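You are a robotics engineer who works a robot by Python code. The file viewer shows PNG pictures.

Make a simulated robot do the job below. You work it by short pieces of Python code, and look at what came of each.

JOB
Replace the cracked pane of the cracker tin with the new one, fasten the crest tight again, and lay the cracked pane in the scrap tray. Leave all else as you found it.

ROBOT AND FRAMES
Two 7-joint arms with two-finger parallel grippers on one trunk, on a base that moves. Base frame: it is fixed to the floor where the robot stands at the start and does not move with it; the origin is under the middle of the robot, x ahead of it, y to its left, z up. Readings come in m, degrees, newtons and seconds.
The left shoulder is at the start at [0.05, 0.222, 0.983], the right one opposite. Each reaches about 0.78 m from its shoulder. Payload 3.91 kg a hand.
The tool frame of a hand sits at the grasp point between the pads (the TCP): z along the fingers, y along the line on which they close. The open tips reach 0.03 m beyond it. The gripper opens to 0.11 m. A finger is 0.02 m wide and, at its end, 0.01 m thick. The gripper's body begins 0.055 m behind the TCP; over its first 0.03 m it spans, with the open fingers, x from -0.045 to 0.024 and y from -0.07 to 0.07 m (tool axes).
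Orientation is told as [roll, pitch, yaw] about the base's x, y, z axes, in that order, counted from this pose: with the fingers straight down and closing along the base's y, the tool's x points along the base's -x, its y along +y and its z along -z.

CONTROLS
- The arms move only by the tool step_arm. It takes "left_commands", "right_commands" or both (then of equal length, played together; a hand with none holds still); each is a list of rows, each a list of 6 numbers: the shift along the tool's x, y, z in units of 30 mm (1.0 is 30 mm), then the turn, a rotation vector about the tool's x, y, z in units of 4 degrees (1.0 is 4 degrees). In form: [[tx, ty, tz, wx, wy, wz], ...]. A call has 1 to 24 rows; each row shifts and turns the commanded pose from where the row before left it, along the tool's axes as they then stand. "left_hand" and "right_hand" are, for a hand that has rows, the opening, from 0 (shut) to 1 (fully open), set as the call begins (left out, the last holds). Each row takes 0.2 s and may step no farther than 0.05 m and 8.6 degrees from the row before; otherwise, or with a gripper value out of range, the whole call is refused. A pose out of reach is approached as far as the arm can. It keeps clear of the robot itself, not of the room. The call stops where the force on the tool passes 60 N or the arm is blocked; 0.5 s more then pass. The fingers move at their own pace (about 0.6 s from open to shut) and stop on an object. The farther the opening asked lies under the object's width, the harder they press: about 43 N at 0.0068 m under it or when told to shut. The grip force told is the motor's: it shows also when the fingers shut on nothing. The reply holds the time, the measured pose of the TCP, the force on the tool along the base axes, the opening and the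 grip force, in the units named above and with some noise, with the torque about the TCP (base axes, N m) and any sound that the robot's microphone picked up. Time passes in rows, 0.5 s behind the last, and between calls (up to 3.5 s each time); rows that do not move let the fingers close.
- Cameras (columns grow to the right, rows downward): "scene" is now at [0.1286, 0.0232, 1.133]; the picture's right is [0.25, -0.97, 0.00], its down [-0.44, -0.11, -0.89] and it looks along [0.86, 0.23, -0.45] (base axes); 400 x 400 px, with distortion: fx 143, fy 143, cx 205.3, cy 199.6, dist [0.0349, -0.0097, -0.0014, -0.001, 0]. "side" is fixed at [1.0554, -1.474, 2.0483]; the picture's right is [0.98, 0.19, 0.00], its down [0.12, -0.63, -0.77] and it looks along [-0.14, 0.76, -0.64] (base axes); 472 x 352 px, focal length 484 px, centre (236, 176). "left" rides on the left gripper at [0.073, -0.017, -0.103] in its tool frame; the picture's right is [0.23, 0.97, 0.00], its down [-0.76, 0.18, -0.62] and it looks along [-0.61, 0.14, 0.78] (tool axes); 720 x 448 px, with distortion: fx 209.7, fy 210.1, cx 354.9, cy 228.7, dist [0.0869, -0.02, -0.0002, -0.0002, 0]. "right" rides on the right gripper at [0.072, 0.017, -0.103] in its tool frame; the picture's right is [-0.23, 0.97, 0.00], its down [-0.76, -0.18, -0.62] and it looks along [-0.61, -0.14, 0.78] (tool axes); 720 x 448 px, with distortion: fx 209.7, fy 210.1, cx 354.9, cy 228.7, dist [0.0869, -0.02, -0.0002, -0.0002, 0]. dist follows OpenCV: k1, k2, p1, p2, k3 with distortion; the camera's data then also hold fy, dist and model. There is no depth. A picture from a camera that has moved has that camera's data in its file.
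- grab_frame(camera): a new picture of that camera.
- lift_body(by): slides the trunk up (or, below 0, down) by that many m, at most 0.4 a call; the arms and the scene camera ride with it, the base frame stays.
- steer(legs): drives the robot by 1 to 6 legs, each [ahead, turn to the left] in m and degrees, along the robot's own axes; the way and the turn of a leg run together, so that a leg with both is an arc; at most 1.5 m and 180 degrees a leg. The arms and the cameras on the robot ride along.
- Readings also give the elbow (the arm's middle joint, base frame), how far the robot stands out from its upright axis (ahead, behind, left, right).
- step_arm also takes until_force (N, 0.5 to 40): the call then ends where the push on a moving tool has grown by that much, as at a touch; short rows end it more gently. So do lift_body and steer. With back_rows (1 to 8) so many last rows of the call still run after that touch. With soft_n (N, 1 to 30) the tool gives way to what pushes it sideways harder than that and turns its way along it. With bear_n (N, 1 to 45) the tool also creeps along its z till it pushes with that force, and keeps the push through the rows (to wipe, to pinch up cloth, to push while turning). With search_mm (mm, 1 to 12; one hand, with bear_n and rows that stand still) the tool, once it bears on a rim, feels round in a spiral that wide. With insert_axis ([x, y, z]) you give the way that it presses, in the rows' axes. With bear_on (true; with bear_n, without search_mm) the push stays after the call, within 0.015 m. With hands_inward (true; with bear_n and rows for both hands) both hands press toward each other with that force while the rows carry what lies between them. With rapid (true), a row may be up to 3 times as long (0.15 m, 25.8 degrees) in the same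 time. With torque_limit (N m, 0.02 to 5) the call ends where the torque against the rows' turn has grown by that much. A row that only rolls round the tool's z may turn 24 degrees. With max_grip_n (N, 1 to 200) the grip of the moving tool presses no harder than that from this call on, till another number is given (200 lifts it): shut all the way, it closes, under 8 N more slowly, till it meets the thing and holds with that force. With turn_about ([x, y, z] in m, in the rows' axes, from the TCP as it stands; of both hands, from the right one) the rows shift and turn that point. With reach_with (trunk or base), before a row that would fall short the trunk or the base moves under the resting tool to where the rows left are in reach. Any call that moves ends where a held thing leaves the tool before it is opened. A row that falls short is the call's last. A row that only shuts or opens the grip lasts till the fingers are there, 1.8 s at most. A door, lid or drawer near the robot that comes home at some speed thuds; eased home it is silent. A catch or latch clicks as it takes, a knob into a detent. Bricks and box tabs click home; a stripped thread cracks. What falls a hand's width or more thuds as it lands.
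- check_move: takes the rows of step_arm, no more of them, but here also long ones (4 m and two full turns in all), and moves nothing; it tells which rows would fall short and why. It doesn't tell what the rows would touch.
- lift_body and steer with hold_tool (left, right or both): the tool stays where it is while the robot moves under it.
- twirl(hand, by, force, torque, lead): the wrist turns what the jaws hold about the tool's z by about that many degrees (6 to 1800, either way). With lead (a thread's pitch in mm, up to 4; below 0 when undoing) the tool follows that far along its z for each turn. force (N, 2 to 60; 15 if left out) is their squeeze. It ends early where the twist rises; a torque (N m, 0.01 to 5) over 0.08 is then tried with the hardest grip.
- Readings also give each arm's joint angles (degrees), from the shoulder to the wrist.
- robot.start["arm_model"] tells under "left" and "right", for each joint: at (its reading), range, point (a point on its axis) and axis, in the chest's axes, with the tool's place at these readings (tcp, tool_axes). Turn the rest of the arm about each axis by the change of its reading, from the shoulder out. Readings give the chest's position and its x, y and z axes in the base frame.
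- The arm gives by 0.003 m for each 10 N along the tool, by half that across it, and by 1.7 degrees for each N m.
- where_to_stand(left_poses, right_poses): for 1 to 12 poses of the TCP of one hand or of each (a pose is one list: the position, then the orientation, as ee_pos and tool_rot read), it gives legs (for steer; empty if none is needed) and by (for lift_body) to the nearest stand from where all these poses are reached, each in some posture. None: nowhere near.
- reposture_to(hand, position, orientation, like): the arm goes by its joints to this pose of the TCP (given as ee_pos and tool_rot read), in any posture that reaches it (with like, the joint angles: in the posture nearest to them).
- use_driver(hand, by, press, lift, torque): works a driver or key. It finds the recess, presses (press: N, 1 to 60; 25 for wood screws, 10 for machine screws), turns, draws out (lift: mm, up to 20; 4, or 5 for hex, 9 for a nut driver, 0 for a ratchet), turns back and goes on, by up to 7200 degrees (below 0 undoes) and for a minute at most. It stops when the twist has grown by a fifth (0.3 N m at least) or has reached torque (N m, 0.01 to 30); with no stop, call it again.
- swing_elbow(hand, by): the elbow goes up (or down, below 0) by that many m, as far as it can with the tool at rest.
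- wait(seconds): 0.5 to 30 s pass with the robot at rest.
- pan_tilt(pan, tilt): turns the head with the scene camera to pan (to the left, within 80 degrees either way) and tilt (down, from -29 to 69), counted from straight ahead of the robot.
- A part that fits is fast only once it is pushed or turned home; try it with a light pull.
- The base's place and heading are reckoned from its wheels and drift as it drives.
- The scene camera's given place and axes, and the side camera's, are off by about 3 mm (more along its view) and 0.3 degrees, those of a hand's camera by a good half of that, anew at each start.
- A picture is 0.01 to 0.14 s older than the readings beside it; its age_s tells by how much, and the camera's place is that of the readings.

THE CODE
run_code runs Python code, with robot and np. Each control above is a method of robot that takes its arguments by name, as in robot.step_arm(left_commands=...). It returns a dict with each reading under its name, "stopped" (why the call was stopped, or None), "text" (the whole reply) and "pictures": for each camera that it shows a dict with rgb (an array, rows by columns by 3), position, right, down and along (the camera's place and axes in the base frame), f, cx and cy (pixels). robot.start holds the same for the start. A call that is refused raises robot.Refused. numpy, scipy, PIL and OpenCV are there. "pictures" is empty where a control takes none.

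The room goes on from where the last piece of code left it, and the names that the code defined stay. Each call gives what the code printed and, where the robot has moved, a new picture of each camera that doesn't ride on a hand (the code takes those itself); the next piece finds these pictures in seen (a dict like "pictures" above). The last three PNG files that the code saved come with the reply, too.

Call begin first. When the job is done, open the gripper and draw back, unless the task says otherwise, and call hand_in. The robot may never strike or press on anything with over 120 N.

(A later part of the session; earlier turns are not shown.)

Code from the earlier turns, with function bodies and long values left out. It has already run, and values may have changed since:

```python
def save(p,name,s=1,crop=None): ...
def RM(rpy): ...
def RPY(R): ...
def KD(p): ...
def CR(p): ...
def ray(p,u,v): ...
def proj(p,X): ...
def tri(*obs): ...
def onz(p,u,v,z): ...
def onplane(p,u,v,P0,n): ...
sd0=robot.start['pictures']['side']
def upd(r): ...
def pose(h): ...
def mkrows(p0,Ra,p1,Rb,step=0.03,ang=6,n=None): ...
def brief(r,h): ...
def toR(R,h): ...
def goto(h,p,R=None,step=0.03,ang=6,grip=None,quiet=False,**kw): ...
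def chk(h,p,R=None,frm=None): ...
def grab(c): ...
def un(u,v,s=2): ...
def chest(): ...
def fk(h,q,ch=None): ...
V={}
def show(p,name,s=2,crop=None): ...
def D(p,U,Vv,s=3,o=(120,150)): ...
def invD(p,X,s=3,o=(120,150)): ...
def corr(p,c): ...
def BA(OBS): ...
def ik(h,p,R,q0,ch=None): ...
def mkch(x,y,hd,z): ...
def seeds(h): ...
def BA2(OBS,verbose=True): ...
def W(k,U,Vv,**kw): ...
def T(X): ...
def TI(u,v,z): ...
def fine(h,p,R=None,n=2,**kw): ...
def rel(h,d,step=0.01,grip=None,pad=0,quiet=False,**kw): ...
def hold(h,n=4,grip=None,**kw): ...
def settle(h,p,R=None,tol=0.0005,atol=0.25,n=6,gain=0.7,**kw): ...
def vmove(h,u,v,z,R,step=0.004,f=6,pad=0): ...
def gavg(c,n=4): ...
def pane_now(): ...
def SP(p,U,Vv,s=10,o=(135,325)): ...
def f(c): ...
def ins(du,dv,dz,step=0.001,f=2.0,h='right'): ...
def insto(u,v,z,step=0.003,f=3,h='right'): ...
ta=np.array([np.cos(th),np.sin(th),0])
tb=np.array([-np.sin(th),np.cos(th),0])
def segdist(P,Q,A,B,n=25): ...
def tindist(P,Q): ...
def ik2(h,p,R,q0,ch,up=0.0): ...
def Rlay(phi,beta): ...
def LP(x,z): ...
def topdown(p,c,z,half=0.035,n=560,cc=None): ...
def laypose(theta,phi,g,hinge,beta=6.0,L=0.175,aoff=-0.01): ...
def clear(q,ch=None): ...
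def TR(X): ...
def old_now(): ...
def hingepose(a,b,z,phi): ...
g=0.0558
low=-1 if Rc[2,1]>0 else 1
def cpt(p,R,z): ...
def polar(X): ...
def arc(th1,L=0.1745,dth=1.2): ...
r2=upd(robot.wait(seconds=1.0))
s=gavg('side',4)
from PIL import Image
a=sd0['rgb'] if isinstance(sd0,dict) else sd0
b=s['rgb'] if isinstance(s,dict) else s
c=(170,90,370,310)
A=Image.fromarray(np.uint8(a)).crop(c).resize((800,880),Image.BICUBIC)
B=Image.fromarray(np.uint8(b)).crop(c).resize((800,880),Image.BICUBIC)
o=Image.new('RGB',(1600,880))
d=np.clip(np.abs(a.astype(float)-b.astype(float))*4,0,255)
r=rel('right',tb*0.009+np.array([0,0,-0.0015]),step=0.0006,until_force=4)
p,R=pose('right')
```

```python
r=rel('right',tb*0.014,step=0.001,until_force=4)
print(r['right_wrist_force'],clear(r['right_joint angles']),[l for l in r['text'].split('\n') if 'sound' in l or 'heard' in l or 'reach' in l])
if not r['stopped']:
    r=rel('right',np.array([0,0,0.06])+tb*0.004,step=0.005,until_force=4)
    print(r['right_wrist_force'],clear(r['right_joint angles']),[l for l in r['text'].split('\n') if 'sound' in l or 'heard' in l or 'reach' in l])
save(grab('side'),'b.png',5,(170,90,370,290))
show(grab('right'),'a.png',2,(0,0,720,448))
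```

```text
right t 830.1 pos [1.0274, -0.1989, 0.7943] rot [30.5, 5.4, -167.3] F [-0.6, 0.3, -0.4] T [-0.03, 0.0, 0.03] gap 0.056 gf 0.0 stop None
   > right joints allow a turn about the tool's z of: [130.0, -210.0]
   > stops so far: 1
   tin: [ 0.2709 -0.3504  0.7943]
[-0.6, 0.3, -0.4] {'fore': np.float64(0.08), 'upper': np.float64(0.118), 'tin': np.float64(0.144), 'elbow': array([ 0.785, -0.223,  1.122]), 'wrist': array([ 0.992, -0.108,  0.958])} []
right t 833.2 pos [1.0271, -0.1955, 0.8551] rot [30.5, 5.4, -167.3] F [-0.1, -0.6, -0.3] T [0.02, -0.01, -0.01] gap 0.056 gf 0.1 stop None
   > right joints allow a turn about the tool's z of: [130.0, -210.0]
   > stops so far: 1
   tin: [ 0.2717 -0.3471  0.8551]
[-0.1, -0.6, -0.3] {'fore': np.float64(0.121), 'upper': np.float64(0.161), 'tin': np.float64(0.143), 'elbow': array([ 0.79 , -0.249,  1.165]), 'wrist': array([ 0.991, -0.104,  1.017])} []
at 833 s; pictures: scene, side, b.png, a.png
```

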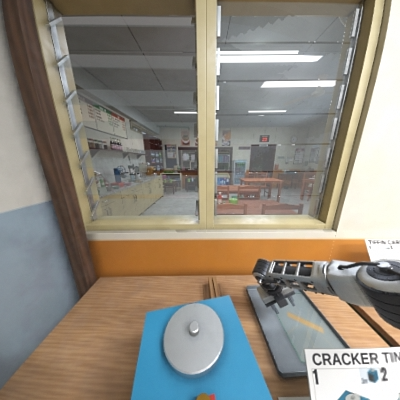

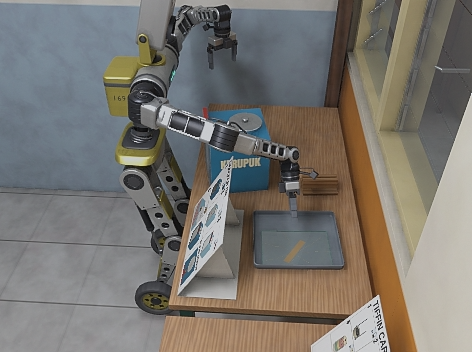

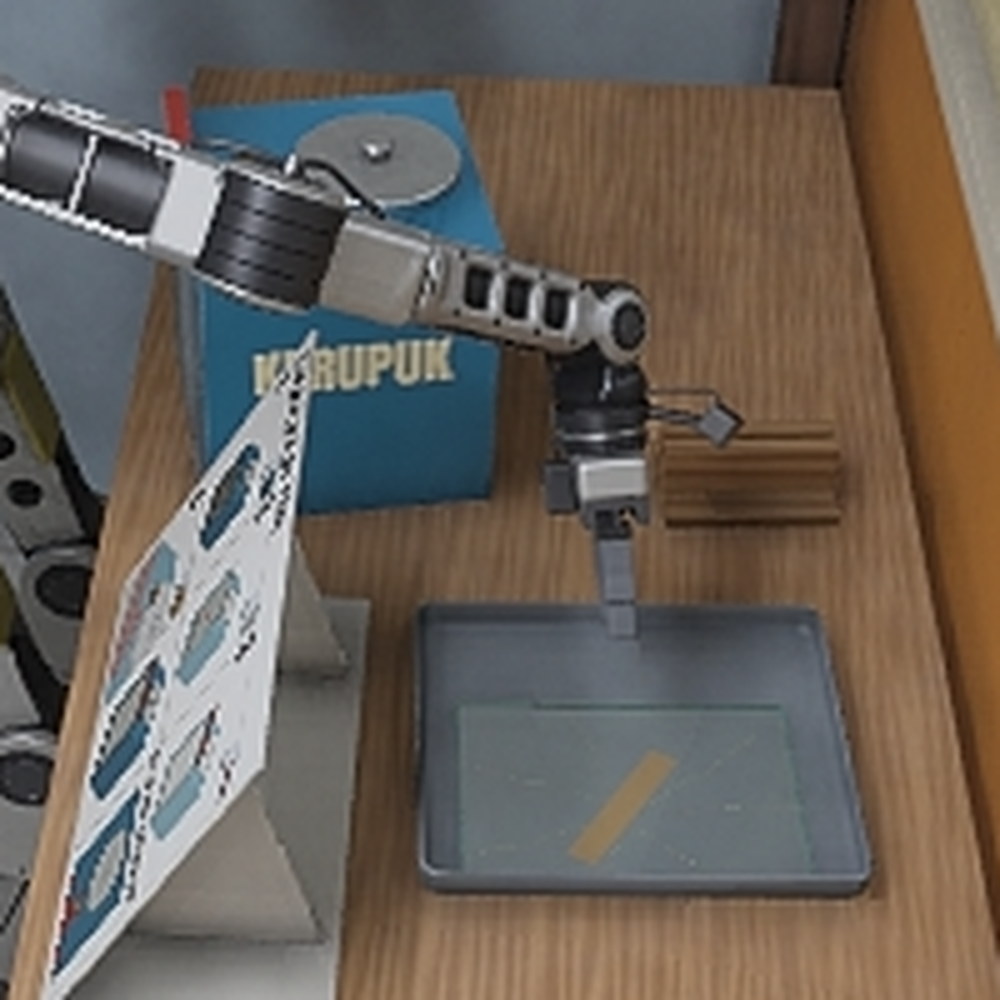

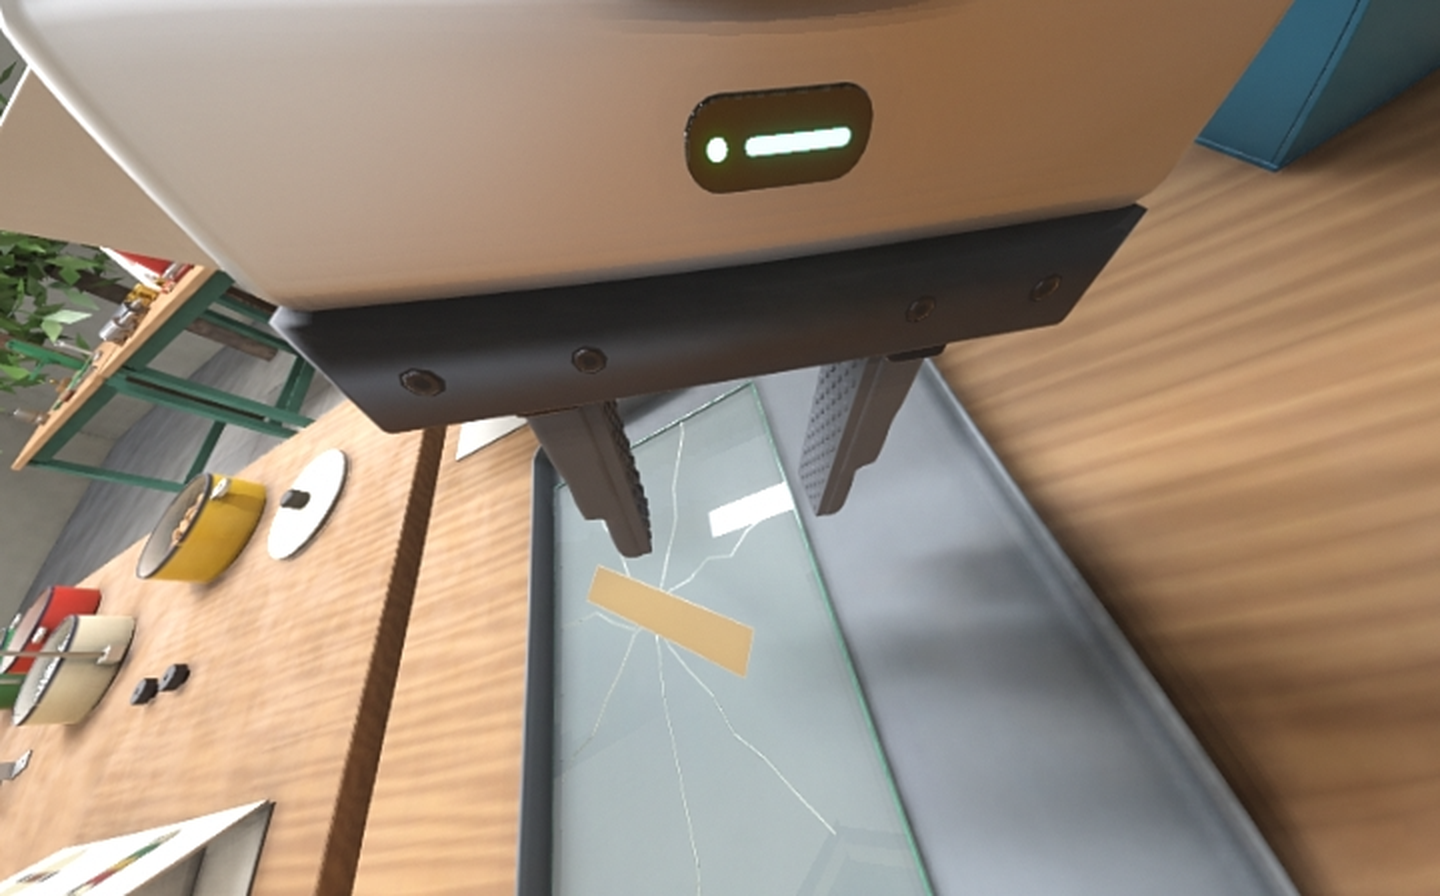

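```python
p,R=pose('right')
p1=np.array([1.02,-0.22,0.98]); R1=Rlay(-12,6)
print(chk('right',p1,R1))
r=goto('right',p1,R1,step=0.015,ang=3,until_force=5)
print(clear(r['right_joint angles']))
V['tr1']=gavg('right',3)
show(V['tr1'],'a.png',3,(120,150,600,448))
save(grab('side'),'b.png',5,(170,90,370,290))
```

```text
every row is in reach
{'stopped': None, 'text': 'every row is in reach', 'every row is in reach': '', 'pictures': {}}
right t 838.7 pos [1.0193, -0.2198, 0.9792] rot [12.1, 5.9, -168.6] F [-0.2, -0.2, -0.3] T [-0.01, 0.0, -0.03] gap 0.056 gf 0.1 stop None
   > right joints allow a turn about the tool's z of: [140.0, -200.0]
   > stops so far: 1
{'fore': np.float64(0.204), 'upper': np.float64(0.239), 'tin': np.float64(0.245), 'elbow': array([ 0.757, -0.336,  1.236]), 'wrist': array([ 0.992, -0.185,  1.164])}
at 839 s; pictures: scene, side, a.png, b.png
```

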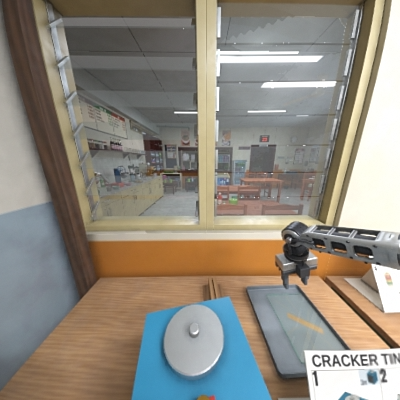

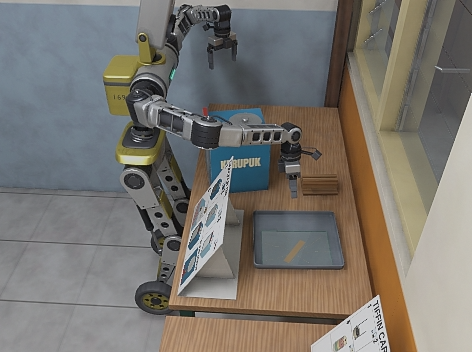

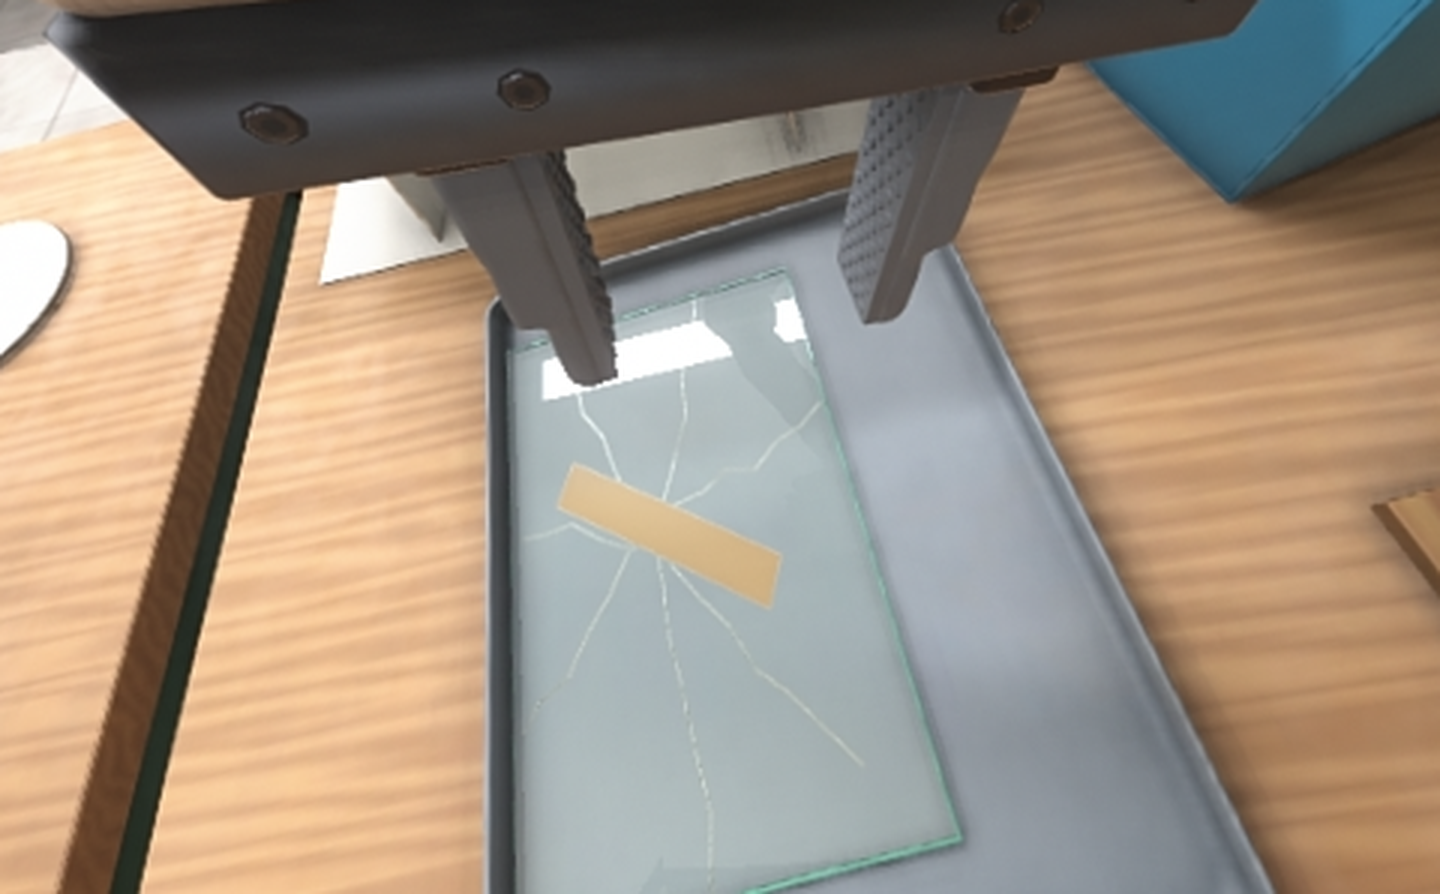

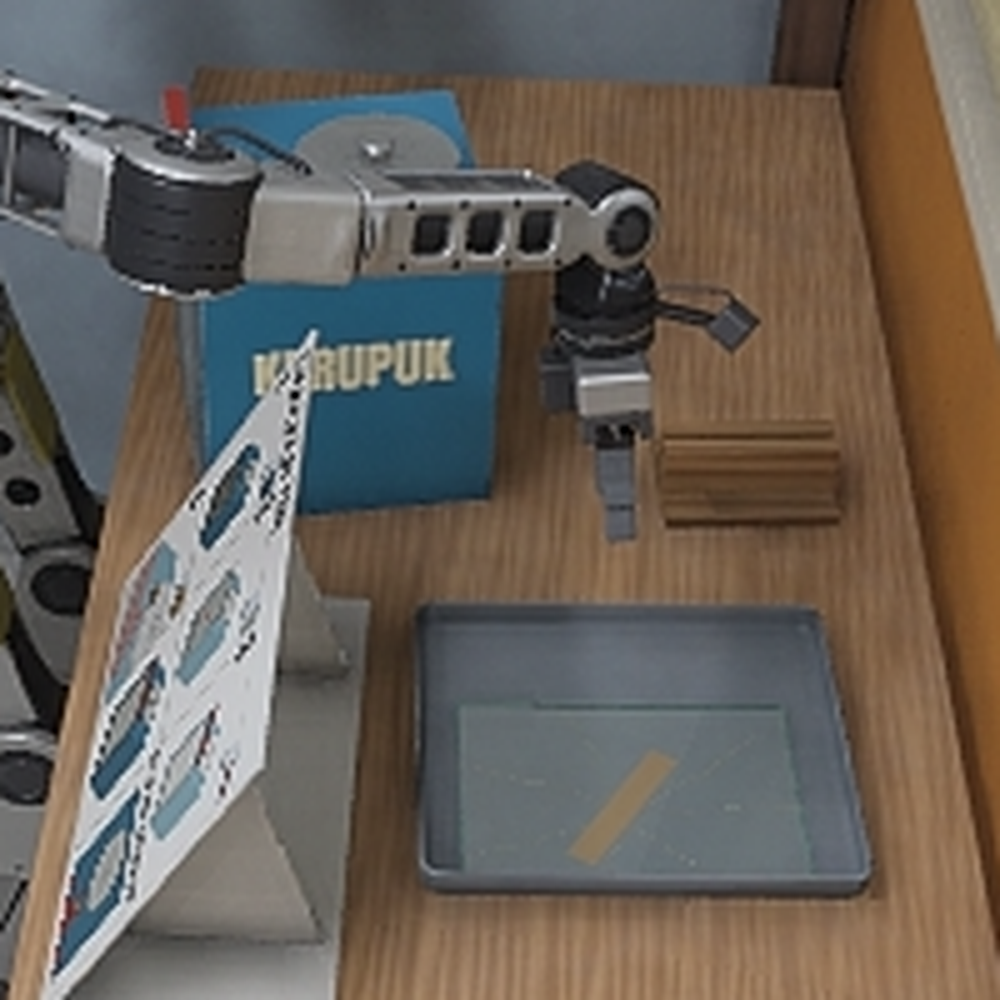

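```python
R1=Rlay(-5,6)
p1=np.array([0.99,-0.23,1.14])
print(chk('right',p1,R1)['text'])
r=goto('right',p1,R1,step=0.02,ang=3,grip=1.0)
print(clear(r['right_joint angles']))
p2=np.array([0.84,-0.27,1.15])
print(chk('right',p2,R1)['text'])
```

```text
every row is in reach
every row is in reach
right t 841.1 pos [0.9915, -0.2304, 1.1411] rot [5.1, 6.1, -169.6] F [0.3, -0.3, 1.1] T [0.01, -0.01, 0.04] gap 0.1099 gf 0.0 stop None
   > right joints allow a turn about the tool's z of: [150.0, -190.0]
   > stops so far: 1
{'fore': np.float64(0.293), 'upper': np.float64(0.297), 'tin': np.float64(0.293), 'elbow': array([ 0.724, -0.363,  1.287]), 'wrist': array([ 0.969, -0.216,  1.329])}
every row is in reach
every row is in reach
at 841 s; pictures: scene, side
```

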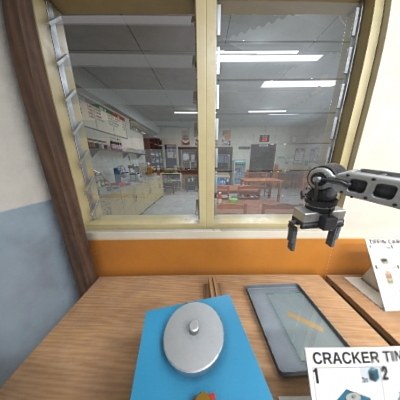

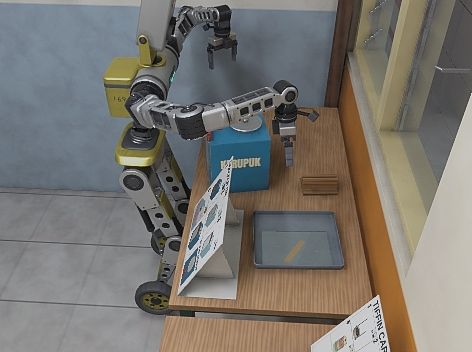

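```python
r=goto('right',p2,R1,step=0.025,ang=3,grip=1.0)
print(clear(r['right_joint angles']))
if not r['stopped']:
    r=upd(robot.steer(legs=[[-0.28,0]])); print(r['text'])
```

```text
right t 843.1 pos [0.8389, -0.2698, 1.1499] rot [5.0, 5.8, -170.0] F [-1.3, 0.6, 0.9] T [0.0, 0.01, 0.02] gap 0.1099 gf 0.0 stop None
   > right joints allow a turn about the tool's z of: [130.0, -210.0]
   > stops so far: 1
{'fore': np.float64(0.31), 'upper': np.float64(0.33), 'tin': np.float64(0.29), 'elbow': array([ 0.622, -0.453,  1.259]), 'wrist': array([ 0.818, -0.257,  1.338])}
clock: 845.4
left_ee_pos: [0.3715, 0.3386, 1.1285]
left_tool_rot: [0.0, -0.2, -40.2]
left_wrist_force: [0.2, 0.4, -0.6]
left_wrist_torque: [-0.01, 0.03, -0.01]
left_finger_gap: 0.1096
left_gripper_force: 0.0
left_joint angles: [96.7, 85.7, -67.5, 135.4, 112.1, -109.4, 7.0]
left_elbow: [0.1741, 0.5245, 1.2147]
right_ee_pos: [0.5596, -0.2988, 1.1491]
right_tool_rot: [5.0, 5.7, -169.9]
right_wrist_force: [0.8, -0.4, -0.4]
right_wrist_torque: [-0.01, 0.01, 0.02]
right_finger_gap: 0.1099
right_gripper_force: 0.0
right_joint angles: [124.0, 73.0, -101.9, 114.2, -80.1, 103.4, 37.3]
right_elbow: [0.3401, -0.4805, 1.2592]
trunk travel left (down, up): [-0.445, 0.038]
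robot x, y, heading: [0.146, -0.0024, 6.3]
stands out: [0.465, 0.293, 0.581, 0.566]
chest position: [0.1441, -0.0004, 1.2022]
chest axes: [[0.9933, 0.1154, 0.0003], [-0.1154, 0.9933, 0.0], [-0.0003, 0.0, 1.0]]
head pan, tilt: [0.1, 15.0]
stops so far: 1
at 845 s; pictures: scene, side
```

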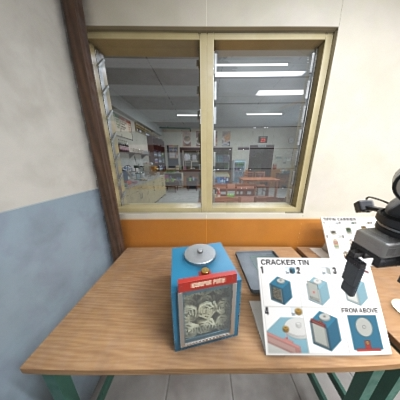

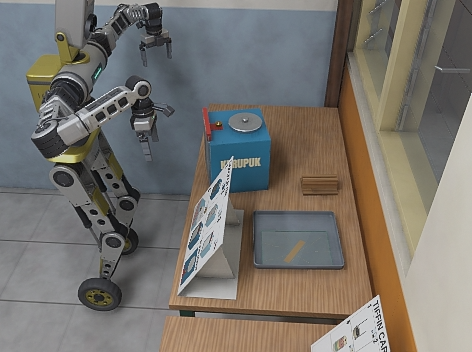

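```python
r=upd(robot.pan_tilt(pan=-2,tilt=35))
sc=gavg('scene',6)
save(sc,'c.png',7,(140,130,290,310))
s=gavg('side',5)
a=sd0['rgb'] if isinstance(sd0,dict) else sd0
b=s['rgb']
c=(170,90,370,310)
A=Image.fromarray(np.uint8(a)).crop(c).resize((800,880),Image.BICUBIC); B=Image.fromarray(np.uint8(b)).crop(c).resize((800,880),Image.BICUBIC)
o=Image.new('RGB',(1600,880)); o.paste(A,(0,0)); o.paste(B,(800,0)); o.save('a.png')
d=np.clip(np.abs(a.astype(float)-b.astype(float))*4,0,255)
Image.fromarray(np.uint8(d)).resize((1416,1056),Image.BICUBIC).save('b.png')
```

```text
at 847 s; pictures: scene, side, c.png, a.png, b.png
```

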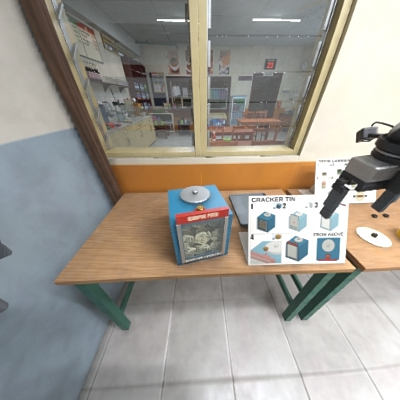

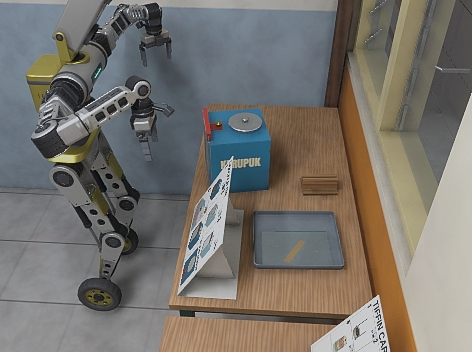

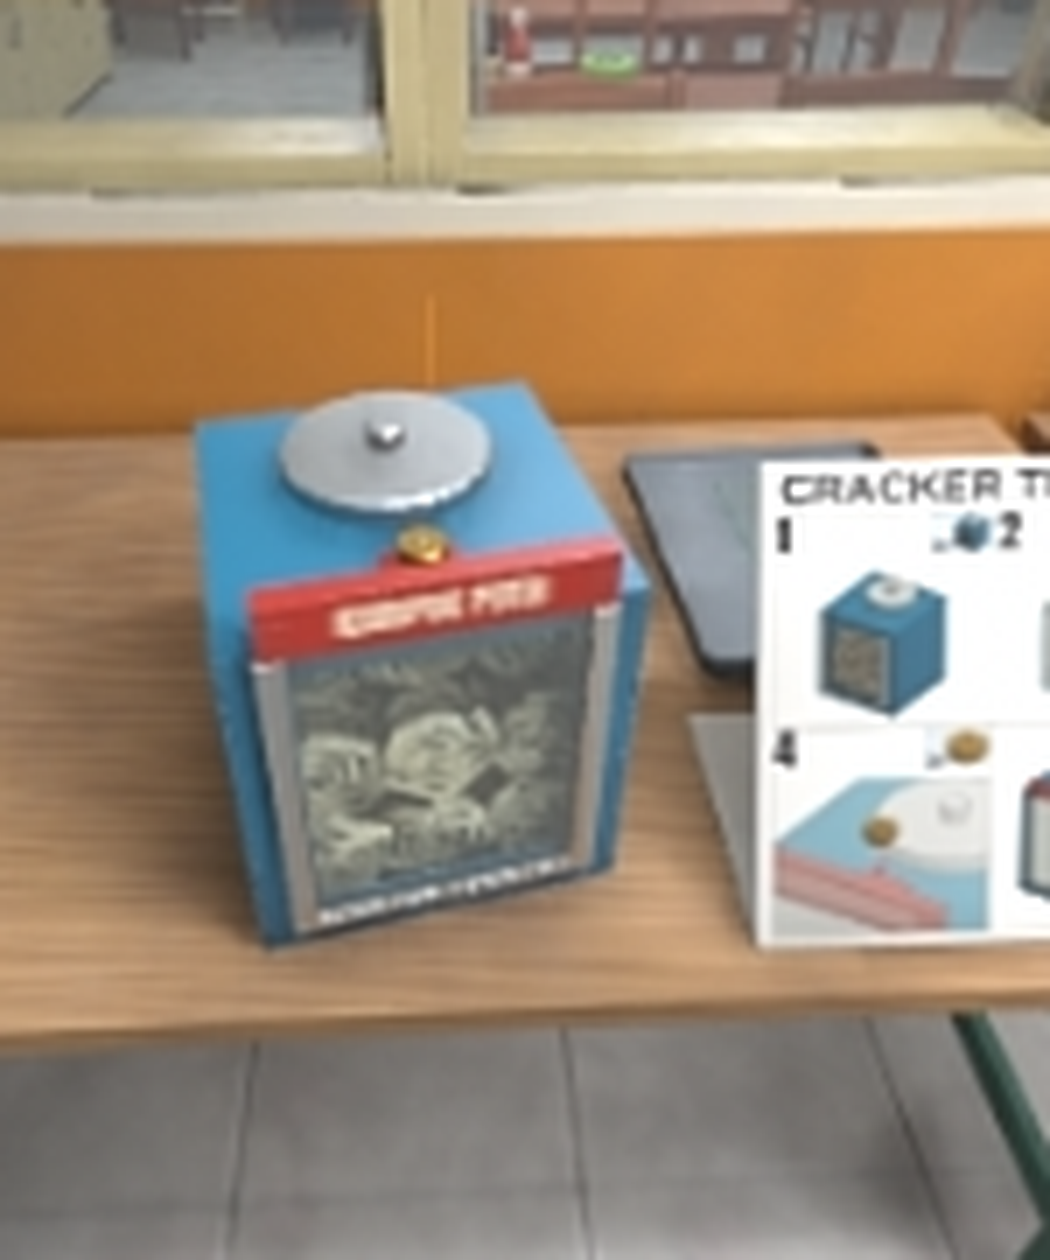

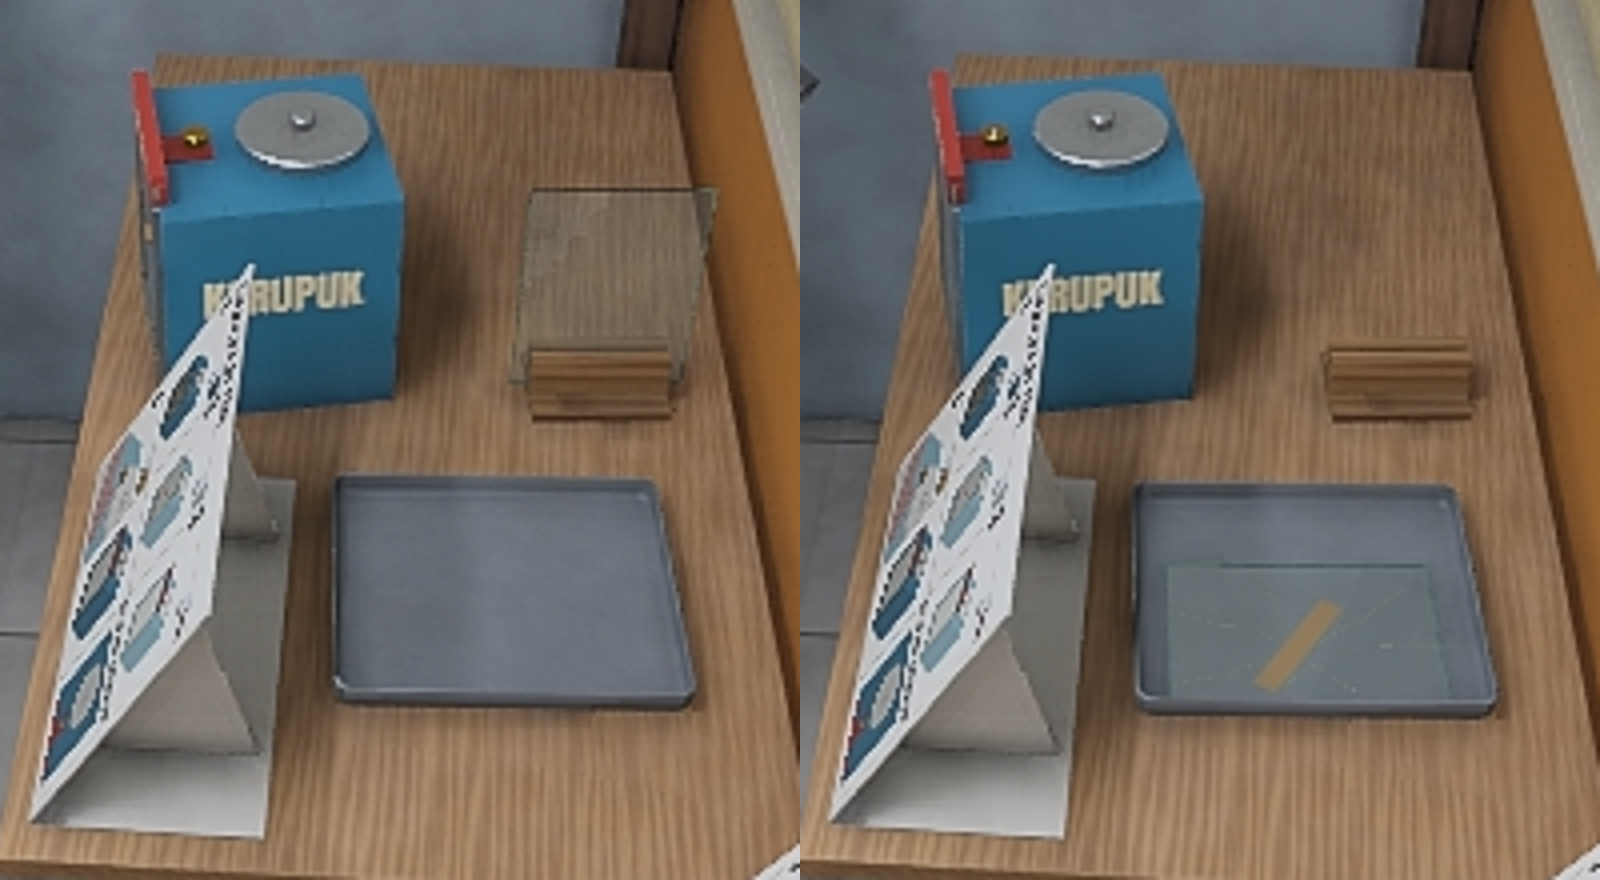

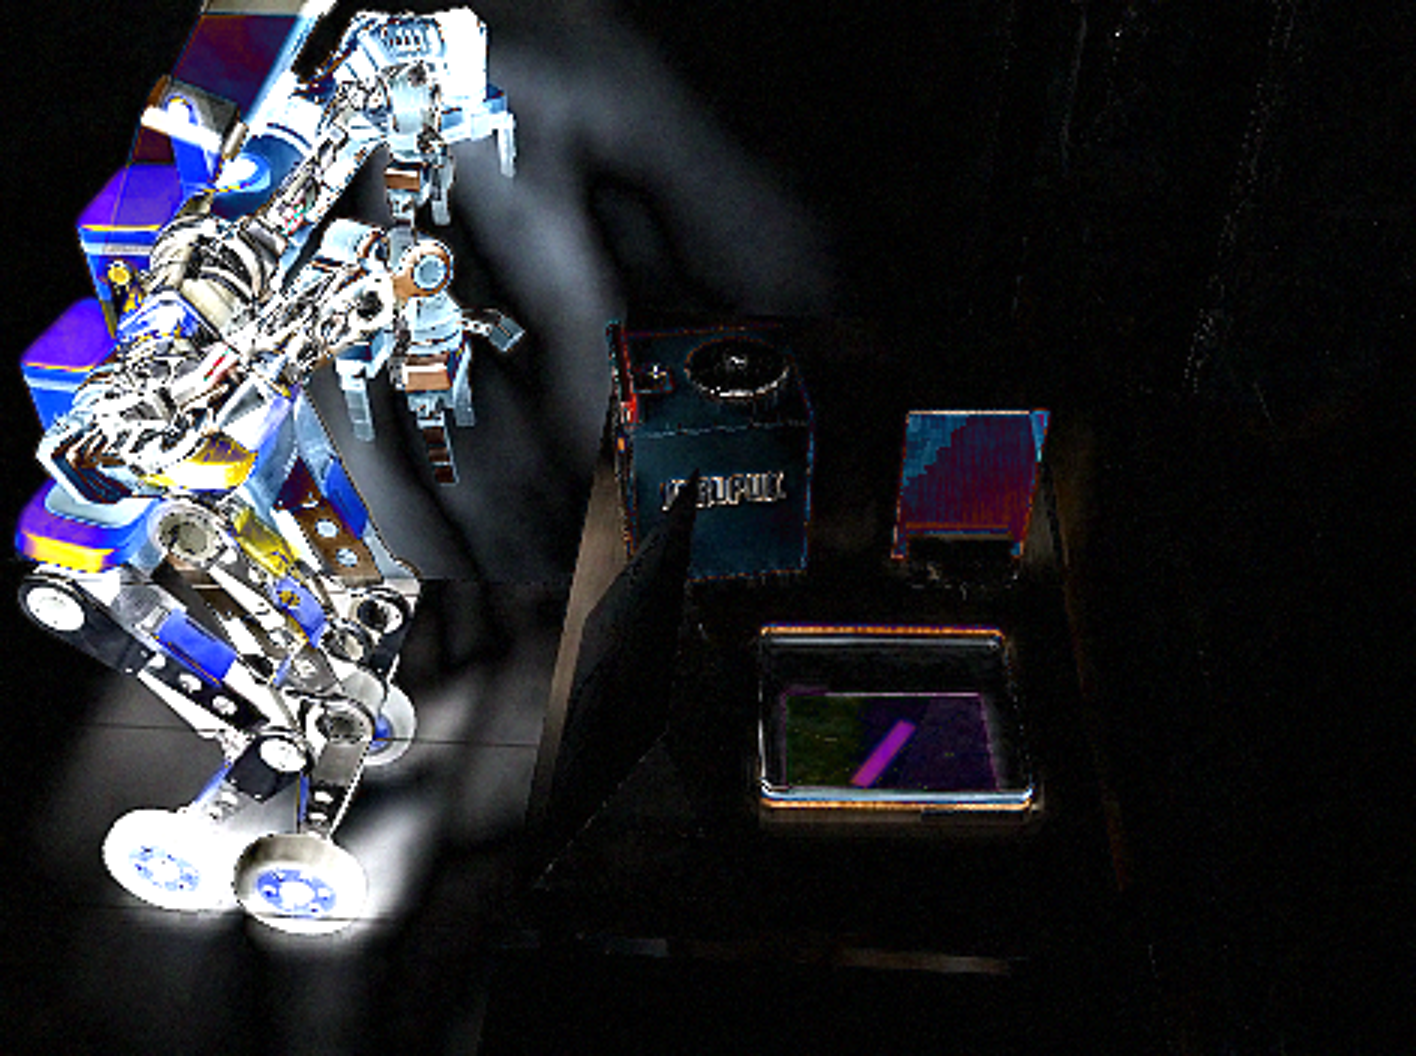

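Request:
hand_in()

```text
Handed in.
```

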